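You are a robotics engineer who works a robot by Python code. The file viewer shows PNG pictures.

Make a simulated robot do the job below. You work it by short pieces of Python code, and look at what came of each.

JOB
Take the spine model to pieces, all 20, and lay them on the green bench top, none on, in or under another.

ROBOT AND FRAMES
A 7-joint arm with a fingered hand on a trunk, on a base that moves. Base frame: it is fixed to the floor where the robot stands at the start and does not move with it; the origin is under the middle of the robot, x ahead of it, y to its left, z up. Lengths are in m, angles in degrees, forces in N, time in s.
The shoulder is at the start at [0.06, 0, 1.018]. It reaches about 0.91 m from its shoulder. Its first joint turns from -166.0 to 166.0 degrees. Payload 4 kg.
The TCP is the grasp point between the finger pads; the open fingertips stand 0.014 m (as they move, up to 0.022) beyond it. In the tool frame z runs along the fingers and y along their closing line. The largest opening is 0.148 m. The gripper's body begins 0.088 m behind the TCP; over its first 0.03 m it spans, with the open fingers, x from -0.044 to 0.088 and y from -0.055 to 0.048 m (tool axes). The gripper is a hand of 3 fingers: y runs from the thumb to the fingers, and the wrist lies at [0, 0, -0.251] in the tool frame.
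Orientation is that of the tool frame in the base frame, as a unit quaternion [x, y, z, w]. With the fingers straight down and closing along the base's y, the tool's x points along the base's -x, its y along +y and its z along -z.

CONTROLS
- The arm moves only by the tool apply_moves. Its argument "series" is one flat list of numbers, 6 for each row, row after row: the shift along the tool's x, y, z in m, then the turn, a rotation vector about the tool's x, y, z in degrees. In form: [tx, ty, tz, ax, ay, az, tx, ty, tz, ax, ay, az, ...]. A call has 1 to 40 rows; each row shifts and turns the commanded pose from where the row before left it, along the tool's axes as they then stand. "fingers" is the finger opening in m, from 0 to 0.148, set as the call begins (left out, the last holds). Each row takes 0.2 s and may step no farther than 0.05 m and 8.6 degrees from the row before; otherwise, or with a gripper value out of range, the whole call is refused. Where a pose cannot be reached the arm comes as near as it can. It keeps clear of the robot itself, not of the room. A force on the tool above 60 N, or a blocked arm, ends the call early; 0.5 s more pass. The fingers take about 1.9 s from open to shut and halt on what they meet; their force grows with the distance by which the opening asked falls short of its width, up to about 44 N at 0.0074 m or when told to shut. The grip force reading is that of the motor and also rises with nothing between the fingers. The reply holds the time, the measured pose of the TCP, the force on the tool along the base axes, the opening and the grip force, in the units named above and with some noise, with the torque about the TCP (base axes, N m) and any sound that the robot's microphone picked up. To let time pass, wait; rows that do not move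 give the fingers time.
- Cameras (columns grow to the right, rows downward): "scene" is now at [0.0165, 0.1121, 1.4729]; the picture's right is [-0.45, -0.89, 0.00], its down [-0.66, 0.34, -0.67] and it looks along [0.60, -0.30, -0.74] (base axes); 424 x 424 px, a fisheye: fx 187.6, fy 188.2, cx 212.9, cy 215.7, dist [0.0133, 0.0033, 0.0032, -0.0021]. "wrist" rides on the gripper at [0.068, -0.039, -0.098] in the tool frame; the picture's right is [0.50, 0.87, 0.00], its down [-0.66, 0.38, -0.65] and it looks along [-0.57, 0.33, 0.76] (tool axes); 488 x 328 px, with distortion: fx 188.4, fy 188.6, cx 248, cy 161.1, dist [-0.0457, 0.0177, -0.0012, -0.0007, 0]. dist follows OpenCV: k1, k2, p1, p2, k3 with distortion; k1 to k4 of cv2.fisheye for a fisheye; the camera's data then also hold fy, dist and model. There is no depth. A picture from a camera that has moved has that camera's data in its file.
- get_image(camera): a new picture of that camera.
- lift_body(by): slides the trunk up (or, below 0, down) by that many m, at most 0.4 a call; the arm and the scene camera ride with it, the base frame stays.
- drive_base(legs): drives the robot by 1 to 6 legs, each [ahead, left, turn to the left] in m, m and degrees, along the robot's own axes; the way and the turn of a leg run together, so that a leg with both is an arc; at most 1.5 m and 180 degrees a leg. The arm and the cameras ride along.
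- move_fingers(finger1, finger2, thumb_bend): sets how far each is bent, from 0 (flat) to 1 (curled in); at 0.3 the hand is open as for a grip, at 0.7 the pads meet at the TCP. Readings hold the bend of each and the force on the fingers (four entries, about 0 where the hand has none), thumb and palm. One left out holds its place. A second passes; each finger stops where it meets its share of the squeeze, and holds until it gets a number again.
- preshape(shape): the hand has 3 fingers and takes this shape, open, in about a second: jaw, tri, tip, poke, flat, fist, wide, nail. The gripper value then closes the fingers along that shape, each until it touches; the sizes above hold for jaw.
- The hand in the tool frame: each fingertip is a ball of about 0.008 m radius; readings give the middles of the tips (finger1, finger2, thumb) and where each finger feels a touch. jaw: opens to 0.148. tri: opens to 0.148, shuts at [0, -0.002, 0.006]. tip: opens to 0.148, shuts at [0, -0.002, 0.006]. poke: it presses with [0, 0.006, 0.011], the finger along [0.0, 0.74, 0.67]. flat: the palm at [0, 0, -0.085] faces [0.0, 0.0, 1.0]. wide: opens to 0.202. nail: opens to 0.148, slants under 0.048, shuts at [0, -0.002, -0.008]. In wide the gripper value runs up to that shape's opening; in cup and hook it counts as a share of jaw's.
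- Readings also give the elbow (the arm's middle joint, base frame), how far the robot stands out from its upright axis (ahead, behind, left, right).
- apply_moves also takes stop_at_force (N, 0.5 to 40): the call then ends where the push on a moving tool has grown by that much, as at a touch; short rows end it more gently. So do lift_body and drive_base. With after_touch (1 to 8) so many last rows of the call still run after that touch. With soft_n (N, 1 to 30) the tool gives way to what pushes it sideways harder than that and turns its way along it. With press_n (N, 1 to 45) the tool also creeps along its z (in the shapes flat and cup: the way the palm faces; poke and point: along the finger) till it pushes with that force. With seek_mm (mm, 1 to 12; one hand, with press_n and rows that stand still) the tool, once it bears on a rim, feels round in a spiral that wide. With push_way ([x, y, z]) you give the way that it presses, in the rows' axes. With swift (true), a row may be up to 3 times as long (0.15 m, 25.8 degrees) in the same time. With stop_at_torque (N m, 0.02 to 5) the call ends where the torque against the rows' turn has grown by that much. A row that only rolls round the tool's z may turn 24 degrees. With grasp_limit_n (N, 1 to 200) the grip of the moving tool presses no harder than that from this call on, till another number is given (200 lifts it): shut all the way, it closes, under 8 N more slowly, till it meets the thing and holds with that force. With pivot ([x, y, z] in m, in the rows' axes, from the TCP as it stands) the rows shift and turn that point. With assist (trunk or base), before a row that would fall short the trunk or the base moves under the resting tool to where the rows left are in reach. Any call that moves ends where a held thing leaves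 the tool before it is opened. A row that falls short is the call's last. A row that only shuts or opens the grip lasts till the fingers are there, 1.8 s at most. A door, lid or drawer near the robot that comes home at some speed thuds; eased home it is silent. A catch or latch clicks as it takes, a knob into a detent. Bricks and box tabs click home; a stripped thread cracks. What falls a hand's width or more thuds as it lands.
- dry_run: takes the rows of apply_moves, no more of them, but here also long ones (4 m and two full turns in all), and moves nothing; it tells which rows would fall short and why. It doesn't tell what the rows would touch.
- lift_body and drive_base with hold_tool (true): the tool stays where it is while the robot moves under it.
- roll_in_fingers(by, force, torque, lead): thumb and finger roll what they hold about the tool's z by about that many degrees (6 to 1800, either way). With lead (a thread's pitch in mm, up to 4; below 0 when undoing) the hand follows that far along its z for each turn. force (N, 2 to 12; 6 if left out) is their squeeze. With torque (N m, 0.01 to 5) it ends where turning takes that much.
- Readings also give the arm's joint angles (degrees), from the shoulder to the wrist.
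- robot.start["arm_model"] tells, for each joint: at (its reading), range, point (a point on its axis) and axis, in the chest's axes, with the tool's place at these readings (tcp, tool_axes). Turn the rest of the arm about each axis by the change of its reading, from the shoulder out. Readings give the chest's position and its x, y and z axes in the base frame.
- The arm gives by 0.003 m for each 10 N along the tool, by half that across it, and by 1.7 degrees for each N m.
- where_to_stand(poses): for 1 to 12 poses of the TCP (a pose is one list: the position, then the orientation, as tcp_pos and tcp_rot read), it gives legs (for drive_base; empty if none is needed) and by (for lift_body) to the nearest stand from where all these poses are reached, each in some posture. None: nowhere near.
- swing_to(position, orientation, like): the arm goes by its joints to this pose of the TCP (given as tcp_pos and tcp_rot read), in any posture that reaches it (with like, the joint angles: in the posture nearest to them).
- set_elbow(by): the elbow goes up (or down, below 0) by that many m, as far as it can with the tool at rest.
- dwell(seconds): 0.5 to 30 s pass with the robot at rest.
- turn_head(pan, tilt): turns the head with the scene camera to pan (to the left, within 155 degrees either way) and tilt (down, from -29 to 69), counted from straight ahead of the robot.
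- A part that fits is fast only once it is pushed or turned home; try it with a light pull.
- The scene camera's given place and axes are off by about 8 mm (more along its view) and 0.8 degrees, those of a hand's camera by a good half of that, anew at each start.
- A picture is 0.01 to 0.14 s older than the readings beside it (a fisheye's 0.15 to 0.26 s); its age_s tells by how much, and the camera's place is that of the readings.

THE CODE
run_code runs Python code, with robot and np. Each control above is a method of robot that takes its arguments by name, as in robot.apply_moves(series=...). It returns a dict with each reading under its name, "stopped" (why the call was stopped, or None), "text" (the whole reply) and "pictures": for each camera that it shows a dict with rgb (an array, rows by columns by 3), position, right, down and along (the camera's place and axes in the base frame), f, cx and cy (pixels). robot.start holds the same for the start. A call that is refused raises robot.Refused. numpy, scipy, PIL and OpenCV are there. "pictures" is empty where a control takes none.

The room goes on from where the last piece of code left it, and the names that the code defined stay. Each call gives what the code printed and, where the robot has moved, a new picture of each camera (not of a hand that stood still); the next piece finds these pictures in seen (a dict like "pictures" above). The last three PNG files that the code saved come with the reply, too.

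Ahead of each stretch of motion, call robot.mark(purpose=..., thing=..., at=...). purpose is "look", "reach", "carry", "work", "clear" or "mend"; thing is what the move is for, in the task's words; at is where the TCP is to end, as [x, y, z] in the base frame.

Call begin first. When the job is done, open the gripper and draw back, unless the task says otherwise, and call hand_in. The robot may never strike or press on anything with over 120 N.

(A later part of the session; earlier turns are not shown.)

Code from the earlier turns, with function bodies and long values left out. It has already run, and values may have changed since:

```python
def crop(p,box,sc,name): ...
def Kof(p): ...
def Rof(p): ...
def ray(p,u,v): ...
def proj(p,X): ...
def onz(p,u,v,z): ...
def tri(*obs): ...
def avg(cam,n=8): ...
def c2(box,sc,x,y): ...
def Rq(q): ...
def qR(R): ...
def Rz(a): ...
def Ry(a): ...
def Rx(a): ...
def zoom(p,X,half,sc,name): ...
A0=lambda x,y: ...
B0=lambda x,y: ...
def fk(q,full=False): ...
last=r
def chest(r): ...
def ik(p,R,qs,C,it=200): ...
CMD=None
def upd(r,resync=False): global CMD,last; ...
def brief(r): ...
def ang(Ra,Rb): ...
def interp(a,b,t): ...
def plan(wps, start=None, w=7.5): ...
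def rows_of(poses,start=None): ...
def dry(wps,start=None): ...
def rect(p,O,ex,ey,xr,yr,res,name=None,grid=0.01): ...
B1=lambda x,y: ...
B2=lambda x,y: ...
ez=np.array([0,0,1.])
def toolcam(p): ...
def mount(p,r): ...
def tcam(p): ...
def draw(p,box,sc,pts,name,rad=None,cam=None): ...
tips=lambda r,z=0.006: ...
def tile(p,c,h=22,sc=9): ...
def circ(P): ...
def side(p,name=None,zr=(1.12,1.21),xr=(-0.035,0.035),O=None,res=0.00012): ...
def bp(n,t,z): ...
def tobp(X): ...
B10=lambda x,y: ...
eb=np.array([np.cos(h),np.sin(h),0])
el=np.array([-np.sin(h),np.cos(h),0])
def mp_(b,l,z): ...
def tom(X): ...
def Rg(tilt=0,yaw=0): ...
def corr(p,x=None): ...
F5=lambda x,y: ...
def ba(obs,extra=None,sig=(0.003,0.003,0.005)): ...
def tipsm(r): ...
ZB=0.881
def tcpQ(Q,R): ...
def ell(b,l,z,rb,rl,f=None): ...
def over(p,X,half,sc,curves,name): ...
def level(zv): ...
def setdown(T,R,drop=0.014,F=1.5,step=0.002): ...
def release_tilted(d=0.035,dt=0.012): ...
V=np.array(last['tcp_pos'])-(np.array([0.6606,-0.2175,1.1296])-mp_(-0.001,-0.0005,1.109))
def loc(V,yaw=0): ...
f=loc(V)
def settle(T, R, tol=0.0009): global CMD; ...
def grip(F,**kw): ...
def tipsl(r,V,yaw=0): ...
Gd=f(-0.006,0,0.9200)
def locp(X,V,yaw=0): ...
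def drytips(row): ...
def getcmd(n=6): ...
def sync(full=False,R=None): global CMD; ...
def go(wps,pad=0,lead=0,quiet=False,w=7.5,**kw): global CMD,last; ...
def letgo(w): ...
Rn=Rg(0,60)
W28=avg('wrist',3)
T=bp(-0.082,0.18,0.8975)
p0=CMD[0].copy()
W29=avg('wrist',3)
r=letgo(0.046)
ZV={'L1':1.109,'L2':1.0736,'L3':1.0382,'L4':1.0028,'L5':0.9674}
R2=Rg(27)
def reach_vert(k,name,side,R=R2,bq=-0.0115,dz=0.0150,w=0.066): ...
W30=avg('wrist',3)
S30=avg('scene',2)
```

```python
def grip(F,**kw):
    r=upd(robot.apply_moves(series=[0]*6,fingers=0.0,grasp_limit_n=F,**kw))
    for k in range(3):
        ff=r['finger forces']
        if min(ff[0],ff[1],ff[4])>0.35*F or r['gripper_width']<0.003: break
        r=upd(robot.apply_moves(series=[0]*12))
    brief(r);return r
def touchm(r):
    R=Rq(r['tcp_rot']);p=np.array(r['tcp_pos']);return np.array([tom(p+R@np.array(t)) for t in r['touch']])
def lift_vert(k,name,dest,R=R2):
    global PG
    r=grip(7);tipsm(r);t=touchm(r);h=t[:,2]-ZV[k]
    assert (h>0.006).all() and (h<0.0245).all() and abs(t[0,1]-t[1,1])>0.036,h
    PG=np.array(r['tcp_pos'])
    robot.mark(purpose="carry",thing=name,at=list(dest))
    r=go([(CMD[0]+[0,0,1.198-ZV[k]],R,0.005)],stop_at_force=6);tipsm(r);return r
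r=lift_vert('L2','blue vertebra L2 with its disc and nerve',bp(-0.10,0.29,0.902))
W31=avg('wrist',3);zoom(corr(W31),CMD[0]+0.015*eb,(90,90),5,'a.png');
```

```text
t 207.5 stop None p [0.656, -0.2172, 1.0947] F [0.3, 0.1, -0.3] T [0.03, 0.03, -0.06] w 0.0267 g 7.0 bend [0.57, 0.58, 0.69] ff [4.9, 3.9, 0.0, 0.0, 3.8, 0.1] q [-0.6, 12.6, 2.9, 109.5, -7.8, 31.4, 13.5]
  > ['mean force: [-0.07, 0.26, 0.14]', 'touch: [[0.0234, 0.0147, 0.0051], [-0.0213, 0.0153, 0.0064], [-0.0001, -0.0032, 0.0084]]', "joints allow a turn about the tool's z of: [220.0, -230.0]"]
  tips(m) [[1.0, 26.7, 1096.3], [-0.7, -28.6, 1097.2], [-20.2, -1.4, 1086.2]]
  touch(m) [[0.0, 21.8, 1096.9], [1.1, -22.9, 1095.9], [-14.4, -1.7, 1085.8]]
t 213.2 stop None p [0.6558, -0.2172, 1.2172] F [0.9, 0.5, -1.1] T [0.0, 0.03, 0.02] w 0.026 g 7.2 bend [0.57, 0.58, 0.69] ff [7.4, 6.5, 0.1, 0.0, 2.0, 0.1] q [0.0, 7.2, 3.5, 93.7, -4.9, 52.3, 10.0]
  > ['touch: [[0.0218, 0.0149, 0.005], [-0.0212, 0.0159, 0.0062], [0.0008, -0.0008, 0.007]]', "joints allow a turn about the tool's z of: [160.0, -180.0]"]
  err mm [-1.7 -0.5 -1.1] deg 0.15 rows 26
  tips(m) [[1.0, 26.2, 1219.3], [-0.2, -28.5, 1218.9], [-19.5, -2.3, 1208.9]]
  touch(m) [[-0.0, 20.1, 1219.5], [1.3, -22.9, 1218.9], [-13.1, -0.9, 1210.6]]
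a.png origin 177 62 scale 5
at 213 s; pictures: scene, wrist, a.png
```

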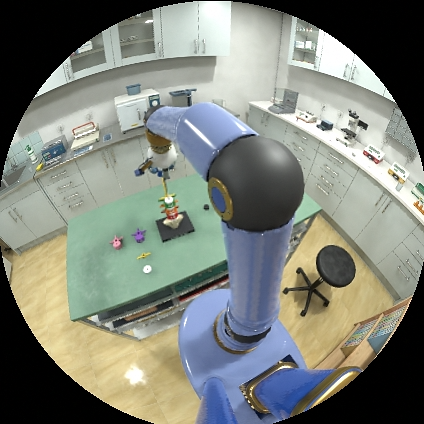

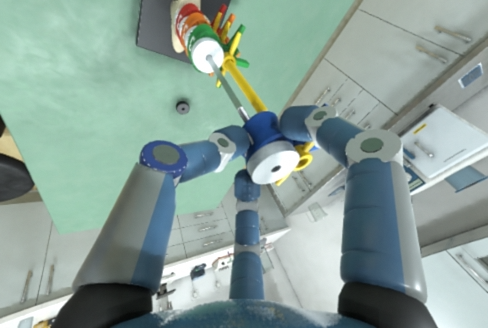

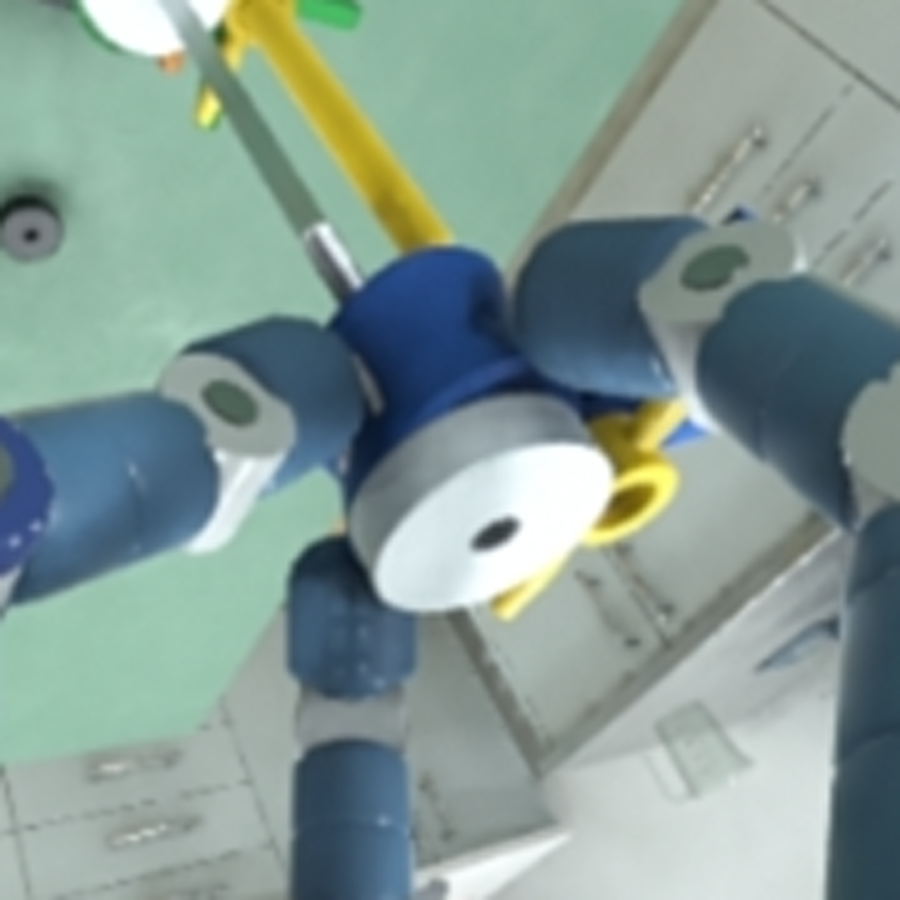

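```python
def place_vert(k,name,n,t,R=R2):
    global V,f
    zc=PG[2]-ZV[k]+ZB;T=bp(n,t,zc+0.008)
    wp=[(bp(n*0.9,t*0.93,CMD[0][2]),R,0.034,0.09),(T+[0,0,0.06],R,0.04,0.03),(T,R,0.025)]
    dry(wp);r=go(wp)
    assert not r['stopped']
    r=setdown(T,R,0.013);tipsm(r)
    V=np.array(r['tcp_pos'])-(PG-mp_(0.0005,-0.0005,0));V[2]=0;f=loc(V)
    robot.mark(purpose="clear",thing=name,at=list(CMD[0]))
    r=release_tilted(0.035,0.010);brief(r);tipsl(r,V)
def sand(f): return [ell(0,0,ZB+0.034,.0175,.0175,f),ell(0,0,ZB,.0155,.021,f),ell(0.027,0,ZB+0.0305,.009,.009,f)]
place_vert('L2','blue vertebra L2',-0.10,0.29)
W32=avg('wrist',3);B32=over(corr(W32),f(0.01,0,0.91),(70,60),7,sand(f),'a.png')
```

```text
17 every row is in reach
fingertips at the last pose, as now bent (base frame): [[0.707, 0.103, 0.912], [0.683, 0.053, 0.911], [0.677, 0.086, 0.902]]
t 217.1 stop None p [0.6796, 0.0847, 0.9092] F [-0.1, 0.3, -0.7] T [0.0, 0.02, -0.02] w 0.0268 g 4.8 bend [0.57, 0.58, 0.69] ff [5.2, 5.1, 0.1, 0.0, 0.9, 0.0] q [-42.4, 37.4, 2.7, 109.2, -57.7, 25.6, 99.9]
  > ['touch: [[0.0218, 0.0158, 0.006], [-0.0212, 0.0156, 0.0056], [0.0003, -0.0004, 0.0079]]', "joints allow a turn about the tool's z of: [170.0, -280.0]"]
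  err mm [-1.6  0.5 -0.9] deg 0.33 rows 17
t 219.1 stop stopped in row 7: the force on the tool changed by as much as was asked; the commanded pose now lies on the row's line, as far along as the tool got p [0.6792, 0.0858, 0.9002] F [-0.5, -0.6, -0.3] T [0.0, 0.03, 0.02] w 0.0268 g 4.9 bend [0.57, 0.58, 0.69] ff [5.3, 5.1, 0.0, 0.0, 0.9, 0.1] q [-43.3, 38.7, 1.7, 108.8, -58.7, 24.7, 101.4]
  > ['touch: [[0.0214, 0.015, 0.0047], [-0.022, 0.0158, 0.0054], [0.0005, -0.0028, 0.0086]]', "joints allow a turn about the tool's z of: [180.0, -280.0]", "stopped in row 7: the force on the tool changed by as much as was asked; the commanded pose now lies on the row's line, as far along as the tool got"]
  err mm [-1.6  0.9 -0.5] deg 0.33 rows 8
  tips(m) [[-108.4, 309.8, 902.4], [-109.5, 255.1, 901.7], [-130.1, 281.0, 892.1]]
  touch(m) [[-109.5, 303.3, 902.9], [-108.4, 259.9, 902.4], [-123.5, 282.4, 891.3]]
t 220.0 stop None p [0.6792, 0.0858, 0.9003] F [0.0, 0.8, 0.4] T [0.02, -0.01, -0.01] w 0.0306 g 0.1 bend [0.53, 0.54, 0.68] ff [0.1, 0.0, 0.1, 0.0, 0.0, 0.1] q [-43.4, 38.7, 1.7, 108.9, -58.7, 24.6, 101.4]
  > ['mean force: [-0.22, 0.08, -0.11]']
  tips(loc) [[2.5, 33.2, 23.8], [2.9, -32.4, 22.0], [-22.5, -1.2, 9.4]]
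a.png origin 212 100 scale 7
at 220 s; pictures: scene, wrist, a.png
```

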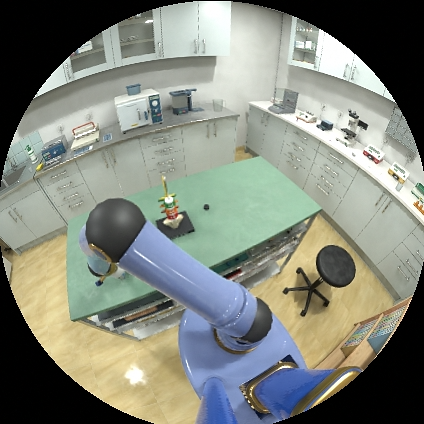

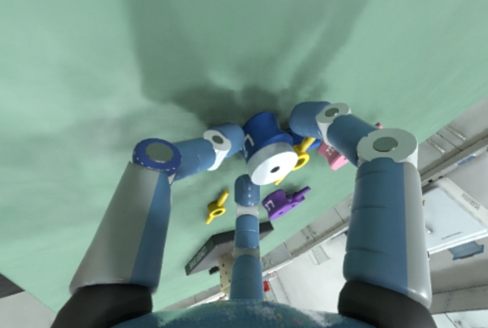

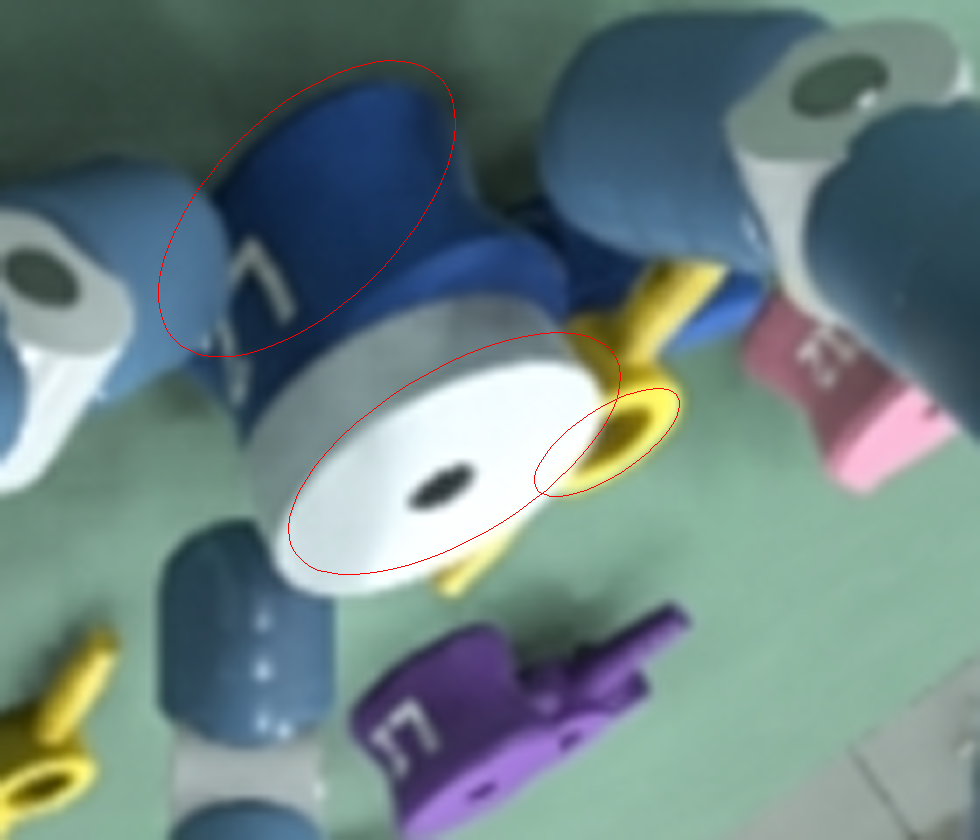

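```python
def to_disc(name,db=0,dl=0):
    global Gd
    Gd=f(-0.006+db,dl,0.9195)
    robot.mark(purpose="reach",thing=name,at=list(Gd))
    p0=CMD[0].copy()
    r=go([(p0+0.012*ez-0.004*eb,Rg(19),0.007,0.005),(Gd,Rg(),0.01)],fingers=0.052,pad=1);tipsl(r,V);return r
r=to_disc('white disc on L2',-0.001,-0.001)
W33=avg('wrist',3);B33=over(corr(W33),f(0.01,0,0.91),(70,60),7,sand(f),'a.png')
```

```text
t 221.6 stop None p [0.6869, 0.084, 0.9204] F [0.4, 0.3, 0.5] T [0.0, 0.03, -0.04] w 0.0522 g 0.0 bend [0.56, 0.56, 0.56] ff [0.0, 0.0, 0.1, 0.1, 0.0, 0.0] q [-16.4, 47.7, 28.4, 86.2, -26.7, 52.5, 57.4]
  > ["joints allow a turn about the tool's z of: [170.0, -250.0]"]
  err mm [-0.4  2.   0.9] deg 0.45 rows 7
  tips(loc) [[8.0, 29.3, 33.3], [9.0, -28.5, 33.5], [-42.2, 0.5, 33.4]]
a.png origin 198 90 scale 7
at 222 s; pictures: scene, wrist, a.png
```

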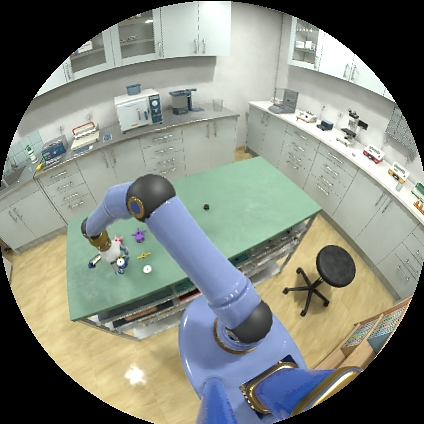

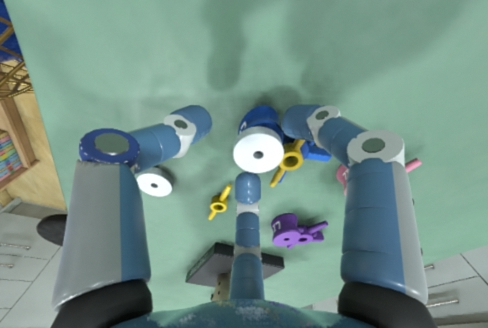

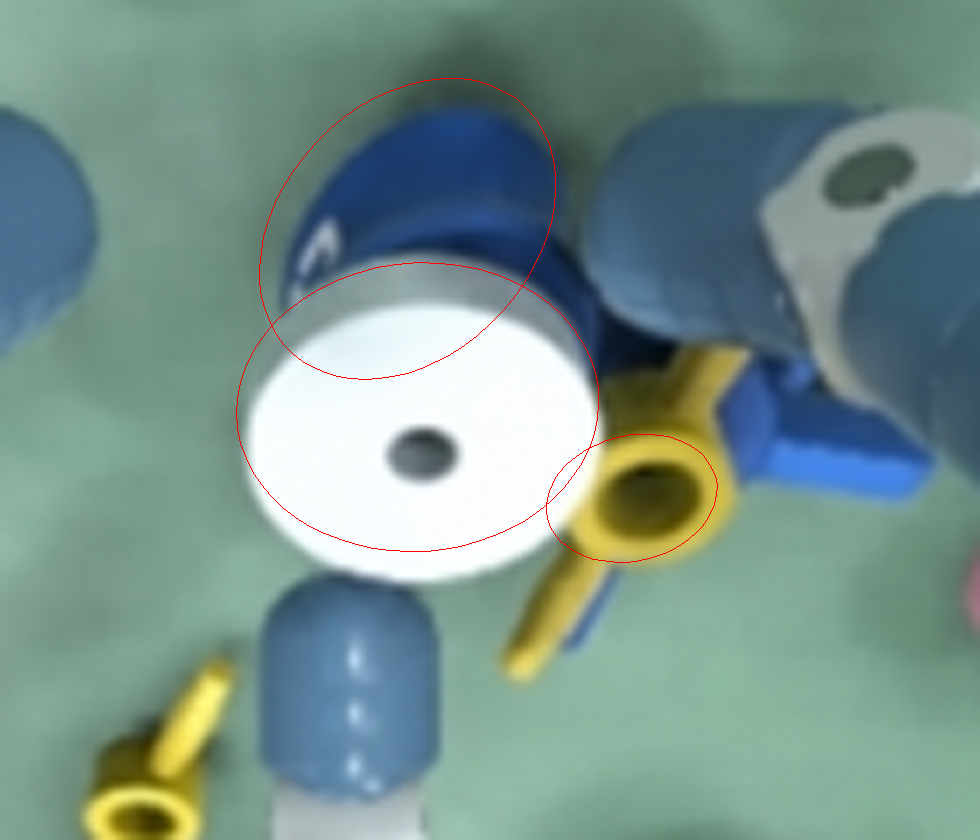

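```python
def meas(p,Bf,items):
    out={}
    for nm,(x,y),z in items:
        X=onz(corr(p),*Bf(x,y),ZB+z);out[nm]=X;print(nm,locp(X,V).round(1))
    return out
for nm,a,b in [('collar',(612,442),(650,498)),('prong tip R',(452,583),(520,668)),('disc',(442,487),(423,455))]:
    X,e=tri((corr(W32),*B32(*a)),(corr(W33),*B33(*b)));print(nm,locp(X,V),e)
m=meas(W33,B33,[('disc',(423,455),0.0335),('collar',(650,498),0.0305),('prongR',(520,668),0.025),('prongL',(725,350),0.0265),('spin',(925,480),0.013)])
```

```text
collar [29.0254  0.1815 29.6148] [0.0005, 0.0005]
prong tip R [ 36.8449 -34.197   23.8207] [0.0007, 0.0007]
disc [ 3.504  -4.9347 32.3575] [0.0004, 0.0004]
disc [ 3.  -3.8 33.5]
collar [28.4  1.3 30.5]
prongR [ 36.  -32.4  25. ]
prongL [25.4 18.2 26.5]
spin [68.6 10.2 13. ]
at 222 s; pictures: none, as the robot has not moved
```

```python
V=f(0.0032,-0.0043,0);V[2]=0;YW=12;f=loc(V,YW)
e=np.array(last['tcp_pos'])-CMD[0]
r=go([(f(-0.006,0,0.9183)-0.5*e,Rg(0,YW),0.005)],pad=1);tipsl(r,V,YW)
r=grip(4);tipsl(r,V,YW)
W34=avg('wrist',2);B34=over(corr(W34),f(0.01,0,0.91),(70,60),6,sand(f),'a.png')
```

```text
t 222.4 stop None p [0.6881, 0.0748, 0.9175] F [-0.3, -0.4, 0.0] T [-0.01, 0.01, -0.02] w 0.0522 g 0.1 bend [0.56, 0.56, 0.56] ff [0.0, 0.0, 0.0, 0.1, 0.1, 0.1] q [-14.1, 48.6, 30.7, 86.2, -28.8, 53.0, 46.1]
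  > ["joints allow a turn about the tool's z of: [180.0, -240.0]"]
  err mm [-1.3 -0.3 -0.4] deg 0.3 rows 4
  tips(loc) [[9.5, 27.1, 30.3], [10.2, -30.8, 30.6], [-40.9, -1.4, 30.6]]
t 224.3 stop None p [0.6888, 0.0741, 0.9182] F [1.4, -1.1, 2.4] T [0.0, -0.02, 0.0] w 0.0258 g 3.9 bend [0.6, 0.6, 0.66] ff [3.7, 3.6, 0.1, 0.0, 2.2, 0.1] q [-14.1, 48.6, 30.7, 86.0, -28.8, 53.1, 46.1]
  > ['mean force: [0.13, 0.01, 0.81]', 'touch: [[0.0183, 0.0108, 0.0082], [-0.0187, 0.0128, 0.0079], [-0.0012, -0.0071, 0.0062]]', "joints allow a turn about the tool's z of: [180.0, -240.0]"]
  tips(loc) [[6.5, 20.7, 31.4], [8.1, -26.4, 30.7], [-19.1, -2.3, 31.4]]
  touch(loc) [[4.9, 16.2, 29.0], [6.8, -20.8, 29.4], [-13.0, -3.2, 31.0]]
a.png origin 201 92 scale 6
at 224 s; pictures: scene, wrist, a.png
```

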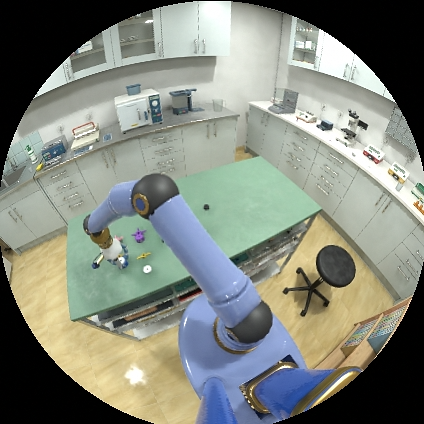

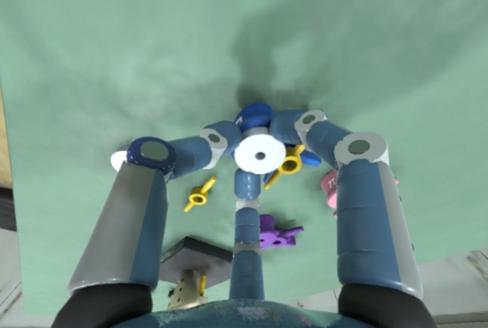

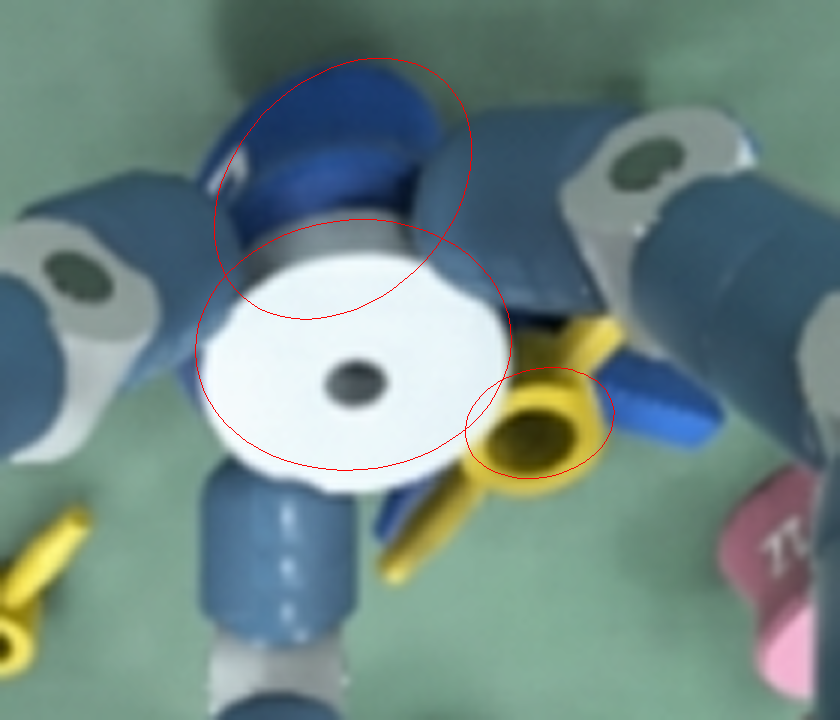

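```python
T=bp(-0.17,0.385,0.8965)
robot.mark(purpose="carry",thing="white disc from L2",at=list(T))
r=go([(CMD[0]+0.012*ez,CMD[1],0.006)]);tipsl(r,V,YW)
W35=avg('wrist',2);B35=over(corr(W35),f(0.01,0,0.91),(70,60),6,sand(f),'a.png')
```

```text
t 225.3 stop None p [0.6892, 0.0761, 0.9303] F [-1.0, -0.4, -0.1] T [0.01, -0.01, 0.01] w 0.025 g 4.0 bend [0.61, 0.59, 0.67] ff [3.7, 3.5, 0.0, 0.0, 2.5, 0.0] q [-13.9, 47.5, 31.1, 85.7, -28.1, 54.4, 45.7]
  > ['touch: [[0.0155, 0.0121, 0.0057], [-0.0176, 0.0123, 0.0059], [-0.0013, -0.0064, 0.006]]', "joints allow a turn about the tool's z of: [180.0, -240.0]"]
  err mm [-0.2  1.   0.4] deg 0.22 rows 3
  tips(loc) [[6.9, 21.8, 43.7], [7.2, -24.0, 43.7], [-19.2, -0.2, 43.6]]
  touch(loc) [[6.1, 15.5, 43.6], [6.2, -17.6, 43.4], [-12.4, -1.3, 43.3]]
a.png origin 198 83 scale 6
at 225 s; pictures: scene, wrist, a.png
```

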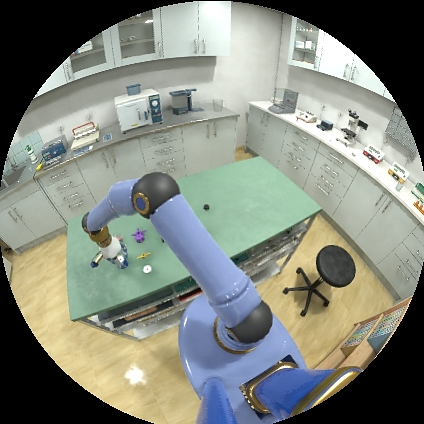

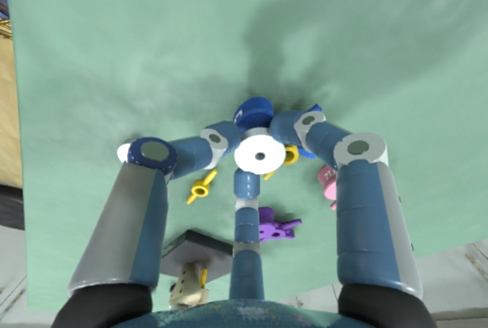

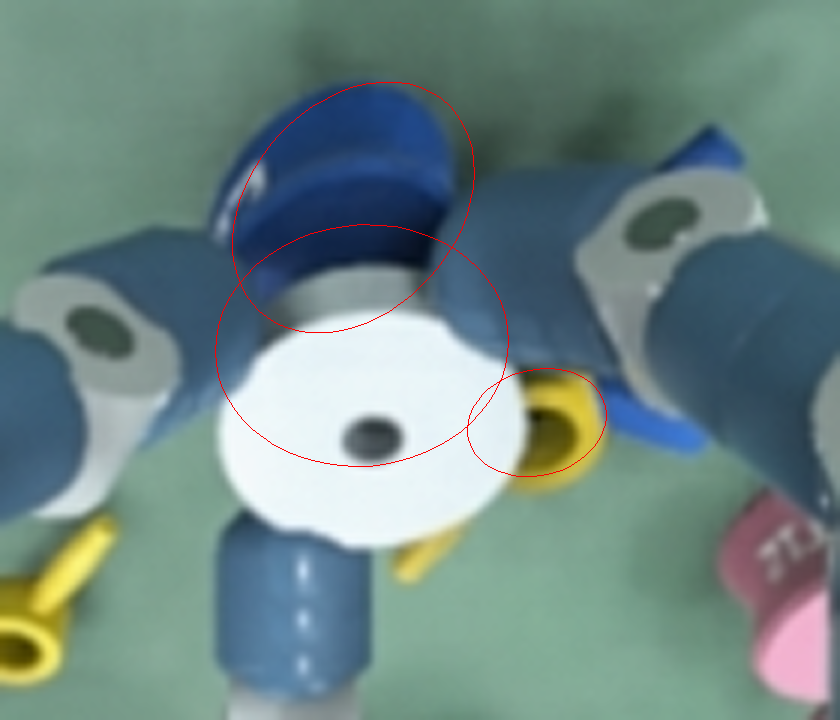

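```python
def finish_disc(name,T,nname,yaw,first=None):
    global Rn
    Rn=Rg(0,60+yaw);p0=CMD[0].copy()
    wp=([] if first is None else [(p0+first*ez,CMD[1],0.010,0.006)])+[(T+0.034*ez,Rg(0,yaw+45),0.035,0.02),(T,Rn,0.012)]
    r=go(wp);tipsl(r,V)
    assert not r['stopped'] and r['grasp_force']>1
    robot.mark(purpose="clear",thing=name,at=list(CMD[0]+0.02*ez))
    r=letgo(0.052)
    Gh=f(0.030,0,ZB+0.049)
    robot.mark(purpose="reach",thing=nname,at=list(Gh-0.016*ez))
    p0=CMD[0].copy()
    r=go([(p0+0.035*ez,Rn,0.02,0.018),(Gh+0.018*ez,Rn,0.04,0.014),(Gh,Rn,0.012)],fingers=0.048,pad=1);return r
r=finish_disc('white disc from L2',T,'yellow nerve on L2',5);tipsl(r,V,YW)
W36=avg('wrist',3);B36=over(corr(W36),f(0.025,0,0.91),(70,60),7,[ell(0.027,0,0.9115,.009,.009,f),ell(0,0,0.9063,.0155,.021,f)],'a.png')
```

```text
t 227.5 stop None p [0.6491, 0.1986, 0.8949] F [-0.7, 0.2, 0.1] T [-0.02, 0.03, -0.01] w 0.025 g 4.0 bend [0.6, 0.59, 0.67] ff [3.9, 3.8, 0.0, 0.0, 2.2, 0.1] q [-22.2, 55.1, 40.8, 84.9, -40.6, 55.2, 13.8]
  > ['touch: [[0.0157, 0.0125, 0.0055], [-0.0179, 0.0125, 0.0058], [-0.0016, -0.0063, 0.0065]]', "joints allow a turn about the tool's z of: [220.0, -200.0]"]
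  err mm [-0.8  0.6 -1.6] deg 0.24 rows 9
  tips(loc) [[-109.1, 113.0, 8.4], [-67.1, 94.9, 6.7], [-100.2, 80.0, 8.2]]
  touch(loc) [[-103.8, 110.1, 8.5], [-73.3, 95.8, 8.1], [-96.1, 85.7, 7.4]]
t 231.0 stop None p [0.7243, 0.0677, 0.9297] F [0.1, 0.1, 0.0] T [0.02, 0.0, 0.0] w 0.0473 g 0.0 bend [0.57, 0.57, 0.57] ff [0.1, 0.0, 0.0, 0.0, 0.1, 0.0] q [-8.7, 56.1, 42.0, 75.5, -38.5, 62.6, -5.2]
  > ["joints allow a turn about the tool's z of: [230.0, -180.0]"]
  err mm [ 0.1  0.  -0.3] deg 0.13 rows 9
  tips(loc) [[18.3, 28.8, 42.9], [62.4, -3.4, 42.6], [10.6, -25.1, 43.1]]
a.png origin 175 69 scale 7
at 231 s; pictures: scene, wrist, a.png
```

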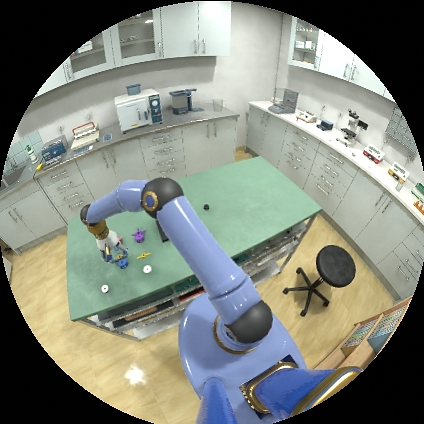

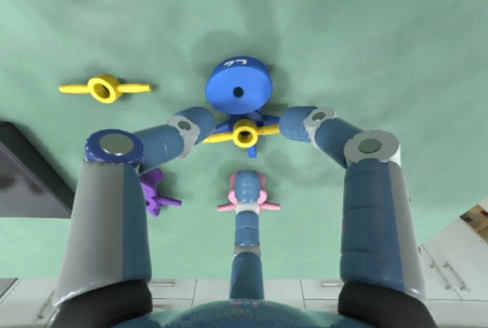

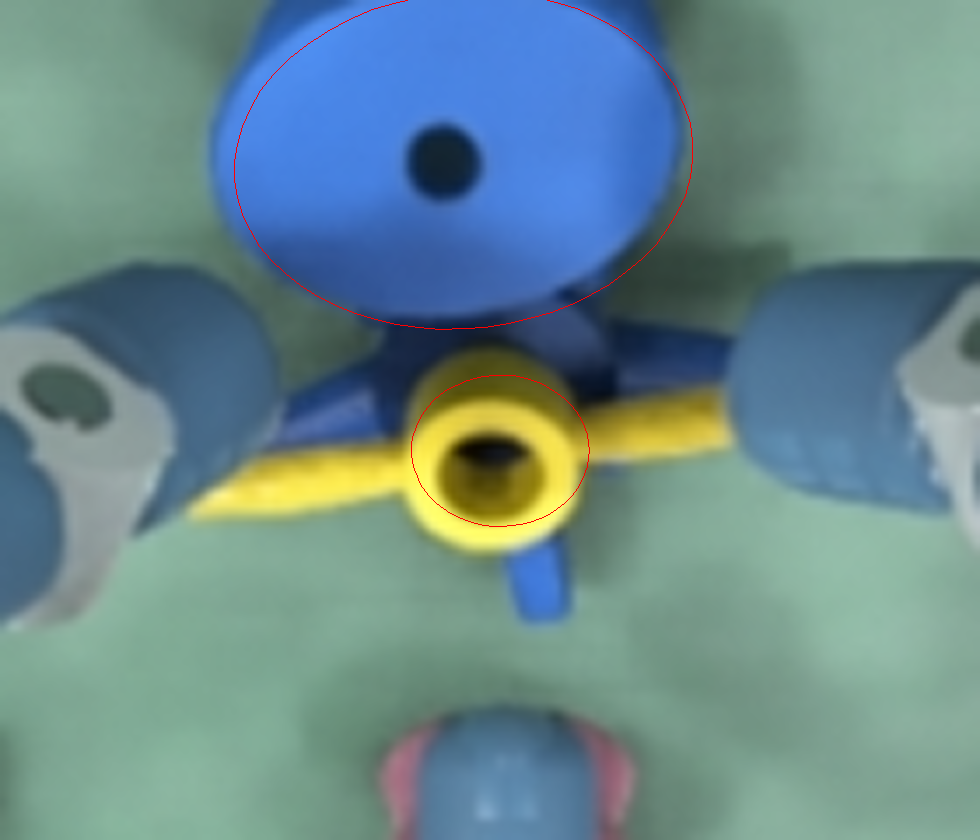

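```python
def nerve_pose(p,Bf,c,a,b,hole,zc=0.030):
    P=corr(p);C=onz(P,*Bf(*c),ZB+zc);A_=onz(P,*Bf(*a),ZB+zc-0.005);B_=onz(P,*Bf(*b),ZB+zc-0.005);H=onz(P,*Bf(*hole),ZB+zc-0.005)
    d=B_-A_;yaw=np.degrees(np.arctan2(-(d@eb),d@el));print('yaw',yaw,'collar from hole',(C-H)@(Rz(yaw)@eb),(C-H)@(Rz(yaw)@el))
    return C,yaw,(C-H)@(Rz(yaw)@eb)
def grab_nerve(C,yaw,gap,z=0.0268):
    global Rn
    Rn=Rg(0,60+yaw);a=Rz(yaw)@eb
    G=C+a*max(0.001,0.0315-gap);G[2]=ZB+z+0.0062
    e=np.array(last['tcp_pos'])-CMD[0]
    r=go([(G-0.5*e+0.009*ez,Rn,0.006,0.004),(G-0.5*e,Rn,0.007)],pad=1);Cz=C*[1,1,0];tipsl(r,Cz,yaw)
    r=grip(3.5);tipsl(r,Cz,yaw);return r
C,yn,gap=nerve_pose(W36,B36,(492,475),(240,485),(720,418),(443,162))
r=grab_nerve(C,yn,gap)
W37=avg('wrist',2);over(corr(W37),C,(70,60),6,[],'a.png');
```

```text
yaw 14.143820558764789 collar from hole 0.030925355174538413 -0.0007355177357726953
t 232.4 stop None p [0.7246, 0.0664, 0.9126] F [0.1, 0.1, 0.4] T [-0.01, -0.02, 0.01] w 0.0473 g 0.1 bend [0.57, 0.57, 0.57] ff [0.0, 0.1, 0.0, 0.0, 0.1, 0.0] q [-8.2, 57.9, 42.7, 75.8, -40.6, 61.6, -13.2]
  > ["joints allow a turn about the tool's z of: [240.0, -170.0]"]
  err mm [-0.   0.1 -1.6] deg 0.25 rows 5
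  tips(loc) [[-14.2, 27.1, 25.7], [33.4, 0.4, 25.4], [-15.4, -27.3, 26.1]]
t 234.1 stop None p [0.7251, 0.0674, 0.9143] F [-1.1, 1.2, 1.4] T [-0.02, 0.03, 0.04] w 0.01 g 2.9 bend [0.65, 0.65, 0.69] ff [4.1, 1.9, 0.1, 0.0, 3.0, 0.0] q [-8.2, 57.9, 42.7, 75.8, -40.6, 61.7, -13.2]
  > ['mean force: [-0.23, 0.07, 0.58]', 'touch: [[0.0109, 0.0088, 0.0097], [-0.0101, 0.007, 0.0063], [-0.0001, -0.0073, 0.0108]]', "joints allow a turn about the tool's z of: [240.0, -170.0]"]
  tips(loc) [[-6.7, 17.1, 26.4], [18.4, 1.1, 27.6], [-4.4, -7.4, 27.1]]
  touch(loc) [[-3.8, 14.2, 23.6], [13.4, 2.1, 27.0], [-2.4, -5.2, 22.5]]
a.png origin 178 87 scale 6
at 234 s; pictures: scene, wrist, a.png
```

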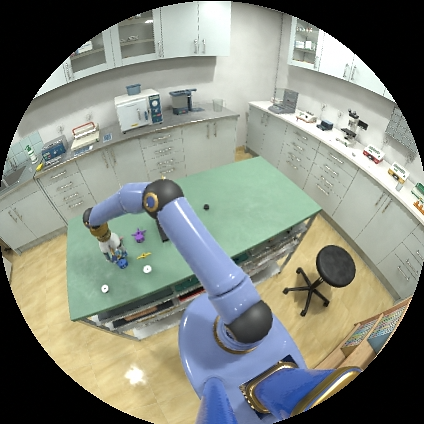

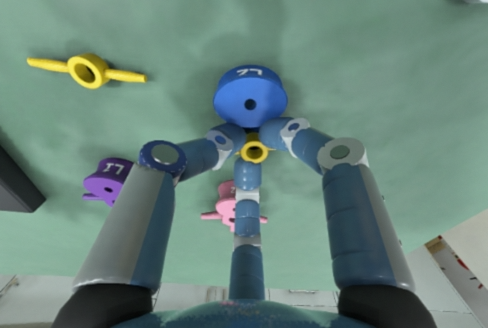

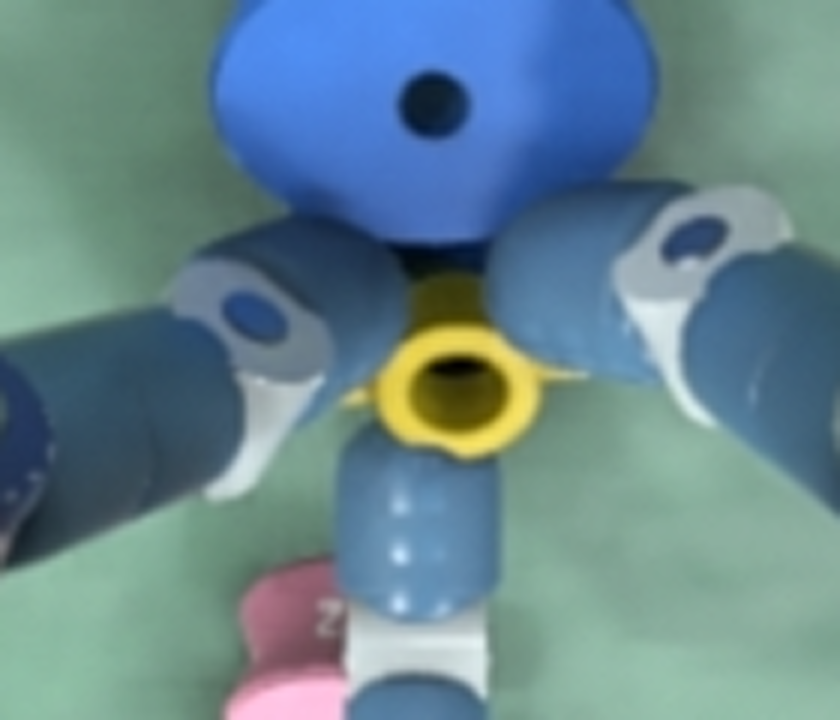

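```python
def finish_nerve(name,T):
    robot.mark(purpose="carry",thing=name,at=list(T))
    p0=CMD[0].copy();Re=Rg(0,60+4.5)
    r=go([(p0+0.030*ez,Rn,0.012,0.008),(T+0.045*ez,Re,0.035,0.015),(T,Re,0.012)]);tipsl(r,V)
    assert not r['stopped'] and r['grasp_force']>1
    robot.mark(purpose="clear",thing=name,at=list(CMD[0]+0.03*ez))
    r=letgo(0.046);return r
r=finish_nerve('yellow nerve from L2',bp(-0.185,0.29,0.8968));brief(r)
G=reach_vert('L3','green vertebra L3',1,bq=-0.0095,dz=0.0142,w=0.068)
W38=avg('wrist',3);B38=over(corr(W38),mp_(0.01,0,ZV['L3']+0.03),(80,80),6,level(ZV['L3']-0.001),'a.png')
S38=avg('scene',2);zoom(S38,bp(-0.08,0.2,0.95),(75,70),7,'b.png');
```

```text
t 237.0 stop None p [0.6008, 0.1146, 0.8954] F [0.4, -0.1, 0.1] T [0.02, 0.0, 0.0] w 0.0113 g 2.9 bend [0.66, 0.66, 0.68] ff [2.5, 2.5, 0.0, 0.0, 1.3, 0.0] q [-10.2, 45.7, 41.6, 105.1, -41.6, 45.7, 13.5]
  > ['touch: [[0.0077, 0.0064, 0.0067], [-0.0118, 0.0065, 0.0044], [-0.0012, -0.004, 0.006]]', "joints allow a turn about the tool's z of: [240.0, -200.0]"]
  err mm [-1.  -0.  -1.4] deg 0.24 rows 11
  tips(loc) [[-111.0, 7.6, 8.9], [-86.8, -4.8, 9.2], [-107.1, -13.2, 9.6]]
  touch(loc) [[-106.5, 4.5, 7.7], [-88.8, -3.7, 10.0], [-102.9, -8.7, 8.4]]
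t 238.3 stop None p [0.6007, 0.1146, 0.8956] F [-0.7, 0.1, 1.1] T [0.02, 0.01, -0.05] w 0.0487 g 0.1 bend [0.57, 0.56, 0.57] ff [0.0, 0.1, 0.0, 0.0, 0.1, 0.0] q [-10.2, 45.7, 41.6, 105.1, -41.6, 45.8, 13.5]
  > ['mean force: [-0.2, -0.11, -0.33]', "joints allow a turn about the tool's z of: [240.0, -200.0]"]
16 every row is in reach
fingertips at the last pose, as now bent (base frame): [[0.686, -0.201, 1.059], [0.662, -0.252, 1.06], [0.636, -0.207, 1.037]]
t 242.1 stop None p [0.6588, -0.2174, 1.0554] F [0.3, 0.2, 0.2] T [0.04, 0.03, 0.01] w 0.0686 g 0.0 bend [0.52, 0.52, 0.51] ff [0.0, 0.0, 0.1, 0.0, 0.0, 0.1] q [21.8, 18.1, 29.3, 112.0, -28.0, 27.9, 30.7]
  > ["joints allow a turn about the tool's z of: [220.0, -230.0]"]
  err mm [-0.6  0.2 -2.3] deg 0.25 rows 17
  tips(m) [[8.4, 35.5, 1059.0], [9.4, -35.7, 1059.9], [-47.4, -0.7, 1031.2]]
a.png origin 202 86 scale 6
b.png origin 63 178 scale 7
at 242 s; pictures: scene, wrist, a.png, b.png
```

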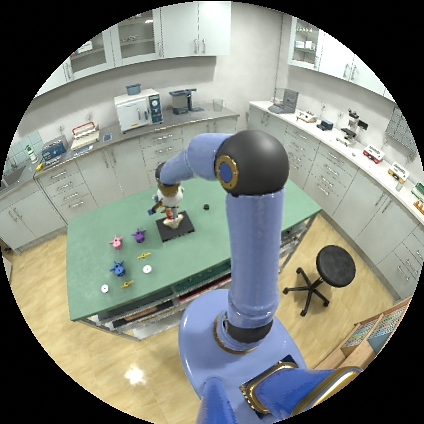

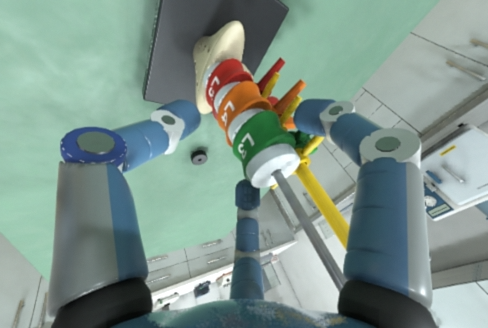

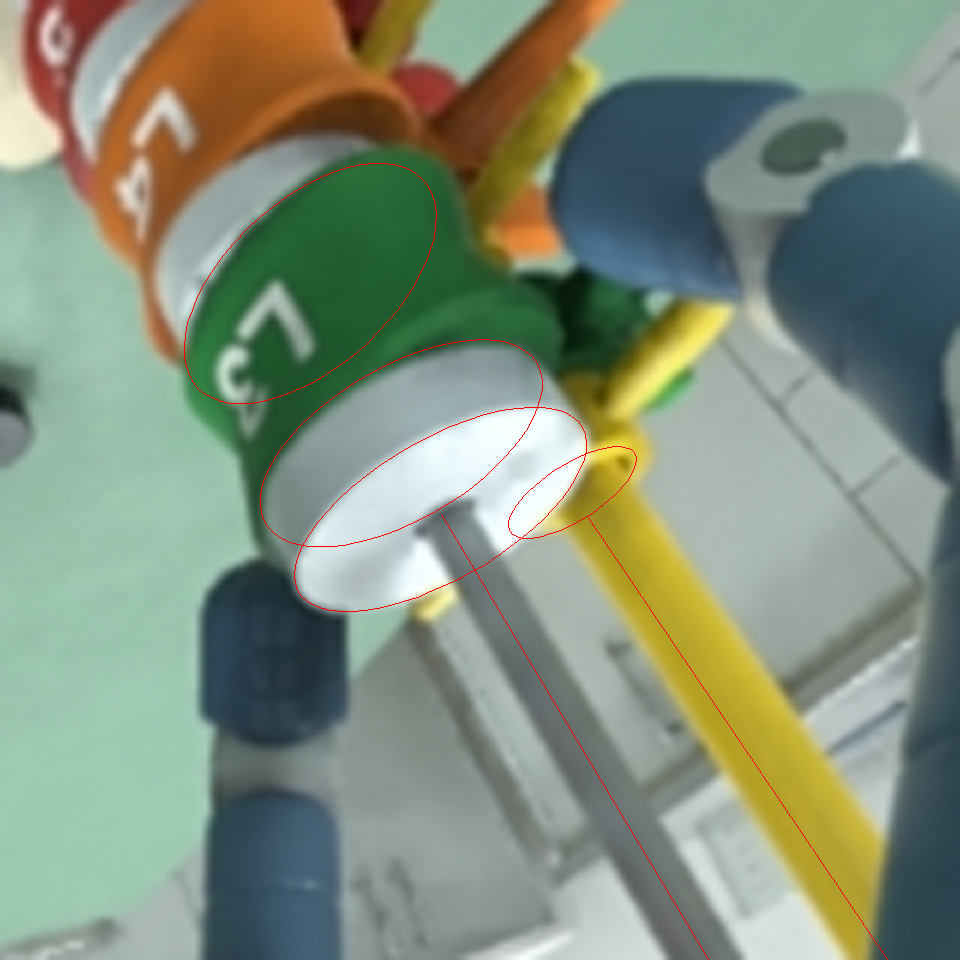

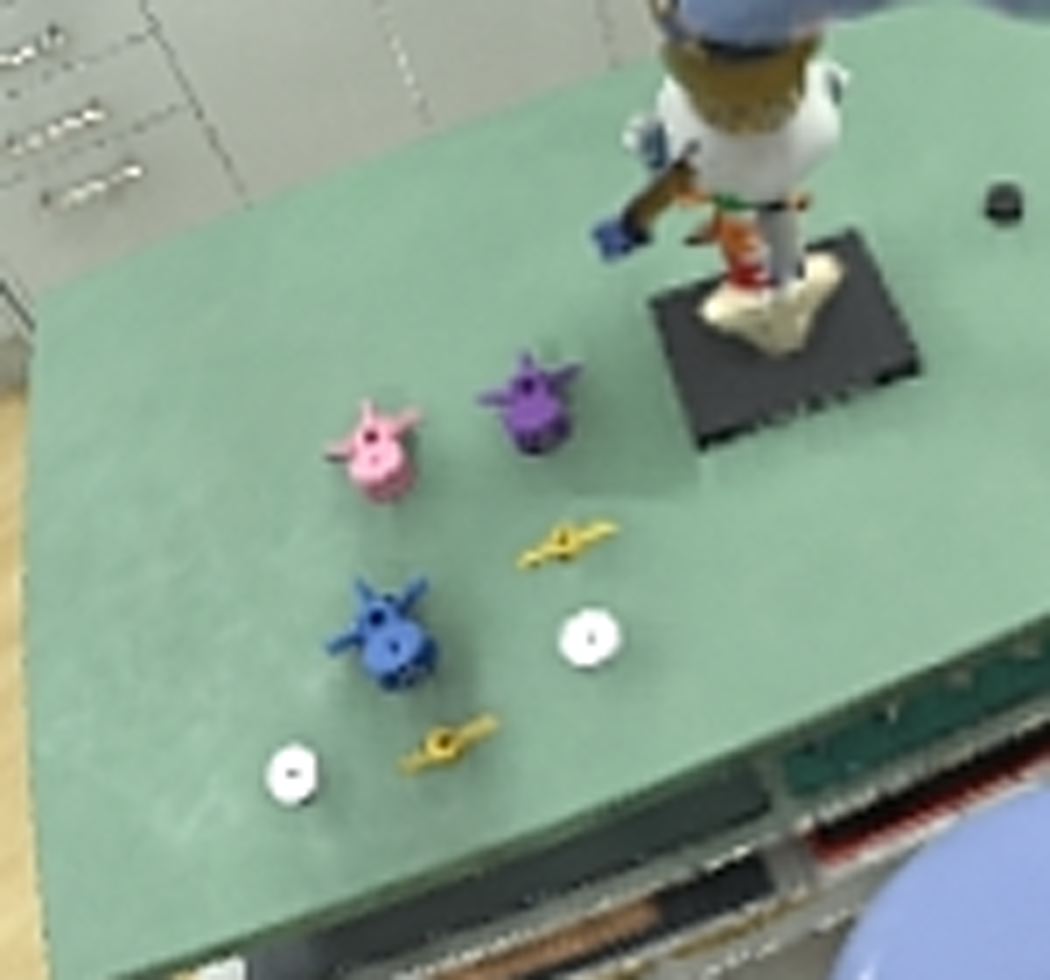

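```python
def trim(G,tol=0.0012,gain=0.85):
    e=G-np.array(last['tcp_pos'])
    if np.linalg.norm(e)>tol:
        r=go([(CMD[0]+gain*e,CMD[1],0.005)],quiet=True);print('  trimmed, off now',((np.array(r['tcp_pos'])-G)*1000).round(1))
trim(G)
r=lift_vert('L3','green vertebra L3 with its disc and nerve',bp(0.0,-0.31,0.902))
W39=avg('wrist',3);zoom(corr(W39),CMD[0]+0.015*eb,(90,90),5,'a.png');
```

```text
trimmed, off now [0.  1.  0.6]
t 245.3 stop None p [0.6594, -0.2163, 1.0581] F [1.0, 0.6, 0.0] T [0.03, -0.02, -0.02] w 0.0295 g 6.2 bend [0.57, 0.56, 0.67] ff [5.3, 4.9, 0.0, 0.0, 4.4, 0.1] q [21.8, 17.9, 29.5, 111.8, -27.7, 28.2, 30.5]
  > ['mean force: [0.0, 0.3, 0.01]', 'touch: [[0.0236, 0.0148, 0.006], [-0.0237, 0.0146, 0.005], [0.0004, -0.0065, 0.0078]]', "joints allow a turn about the tool's z of: [220.0, -230.0]"]
  tips(m) [[3.8, 28.4, 1059.5], [5.2, -28.2, 1060.8], [-20.7, 0.9, 1048.1]]
  touch(m) [[3.2, 24.3, 1059.4], [2.5, -23.0, 1060.3], [-15.0, 1.1, 1048.2]]
t 252.4 stop None p [0.6596, -0.218, 1.2183] F [-0.9, -0.2, -0.7] T [0.0, 0.02, -0.01] w 0.0306 g 7.1 bend [0.57, 0.56, 0.67] ff [6.0, 6.2, 0.0, 0.0, 2.5, 0.0] q [26.9, 9.3, 34.4, 92.7, -12.4, 53.5, 15.4]
  > ['touch: [[0.0221, 0.0148, 0.0048], [-0.0243, 0.0148, 0.0052], [-0.0011, -0.0054, 0.0079]]', "joints allow a turn about the tool's z of: [160.0, -220.0]"]
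  err mm [-0.2 -0.3 -1.2] deg 0.1 rows 33
  tips(m) [[5.7, 27.2, 1220.7], [5.3, -29.9, 1221.6], [-20.3, -0.1, 1208.3]]
  touch(m) [[3.5, 21.3, 1220.7], [3.7, -25.1, 1220.4], [-13.0, -1.9, 1208.8]]
a.png origin 177 62 scale 5
at 252 s; pictures: scene, wrist, a.png
```

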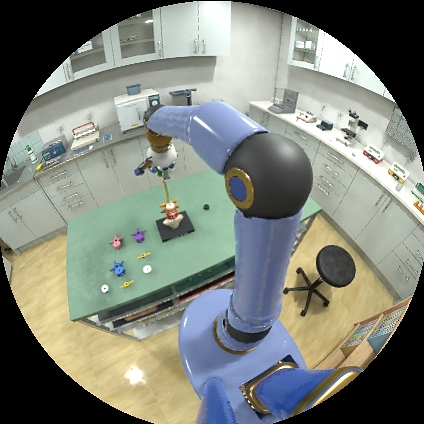

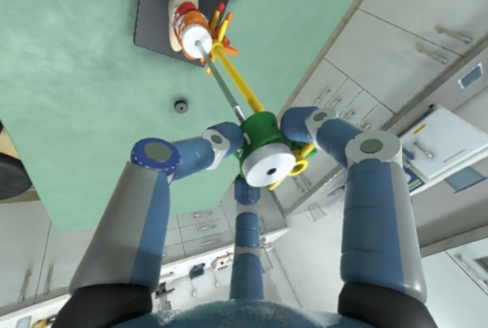

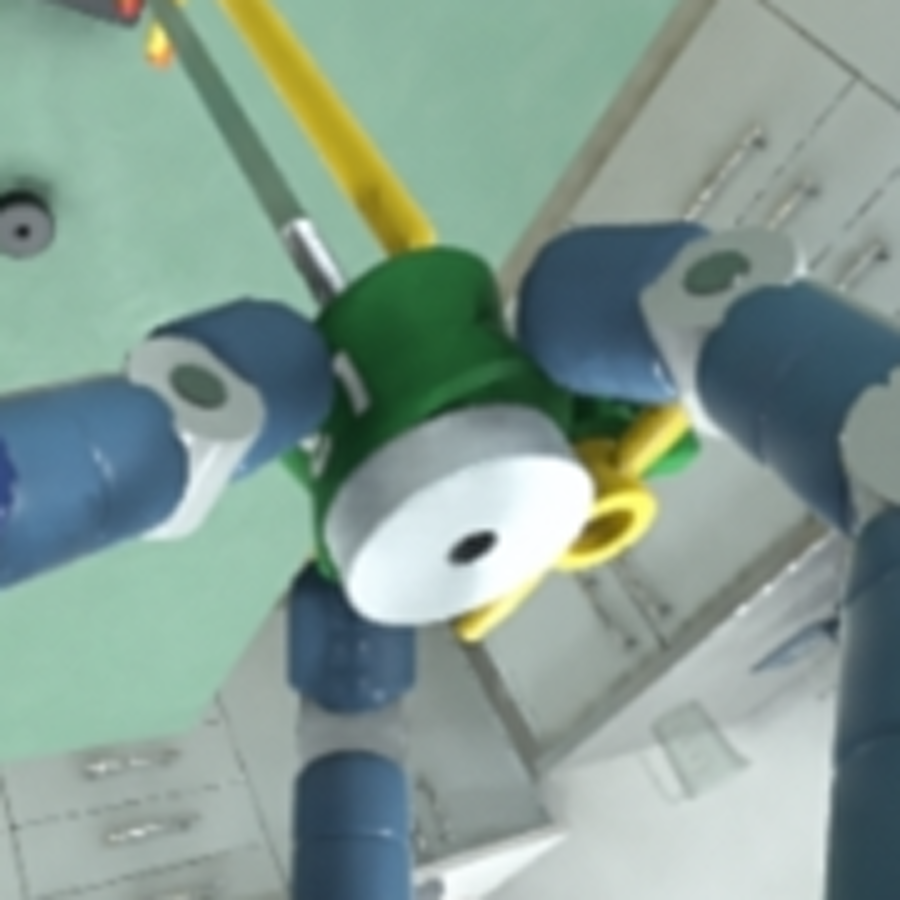

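```python
place_vert('L3','green vertebra L3',-0.012,-0.31)
W40=avg('wrist',3);B40=over(corr(W40),f(0.01,0,0.91),(70,60),7,sand(f),'a.png')
```

```text
18 every row is in reach
fingertips at the last pose, as now bent (base frame): [[0.578, -0.49, 0.91], [0.553, -0.542, 0.911], [0.542, -0.504, 0.898]]
t 256.5 stop None p [0.5497, -0.5095, 0.9085] F [0.3, 0.8, -1.5] T [0.01, 0.04, 0.02] w 0.0299 g 6.8 bend [0.57, 0.56, 0.68] ff [7.4, 7.1, 0.1, 0.0, 2.4, 0.0] q [51.5, 46.6, 22.6, 95.2, -4.2, 17.4, -30.8]
  > ['touch: [[0.0219, 0.0152, 0.0054], [-0.0245, 0.0161, 0.0053], [0.0003, -0.0057, 0.0081]]', "joints allow a turn about the tool's z of: [260.0, -190.0]"]
  err mm [ 1.4 -2.  -0.4] deg 0.3 rows 18
t 258.5 stop stopped in row 7: the force on the tool changed by as much as was asked; the commanded pose now lies on the row's line, as far along as the tool got p [0.5488, -0.5082, 0.9005] F [-0.2, 0.0, 0.1] T [-0.02, 0.03, 0.0] w 0.0306 g 6.4 bend [0.57, 0.56, 0.67] ff [6.2, 6.6, 0.0, 0.1, 2.0, 0.0] q [51.2, 47.5, 22.3, 95.3, -4.4, 16.4, -30.8]
  > ['touch: [[0.0232, 0.0149, 0.0046], [-0.0244, 0.0161, 0.0051], [-0.0011, -0.0067, 0.0081]]', "joints allow a turn about the tool's z of: [260.0, -190.0]", "stopped in row 7: the force on the tool changed by as much as was asked; the commanded pose now lies on the row's line, as far along as the tool got"]
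  err mm [-0.7 -0.4  1.1] deg 0.3 rows 8
  tips(m) [[32.2, -283.1, 902.7], [30.2, -339.5, 903.9], [5.9, -310.2, 891.6]]
  touch(m) [[28.5, -287.2, 903.1], [29.7, -334.8, 903.4], [10.9, -311.5, 890.2]]
t 259.3 stop None p [0.5489, -0.5082, 0.9007] F [-0.1, 0.6, -0.3] T [0.01, 0.01, 0.01] w 0.0323 g 0.0 bend [0.53, 0.52, 0.66] ff [0.1, 0.0, 0.1, 0.1, 0.2, 0.0] q [51.2, 47.5, 22.3, 95.3, -4.4, 16.4, -30.8]
  > ['mean force: [0.35, -0.03, -0.09]']
  tips(loc) [[7.4, 33.9, 24.0], [7.1, -34.8, 24.8], [-23.0, 1.6, 9.5]]
a.png origin 207 103 scale 7
at 259 s; pictures: scene, wrist, a.png
```

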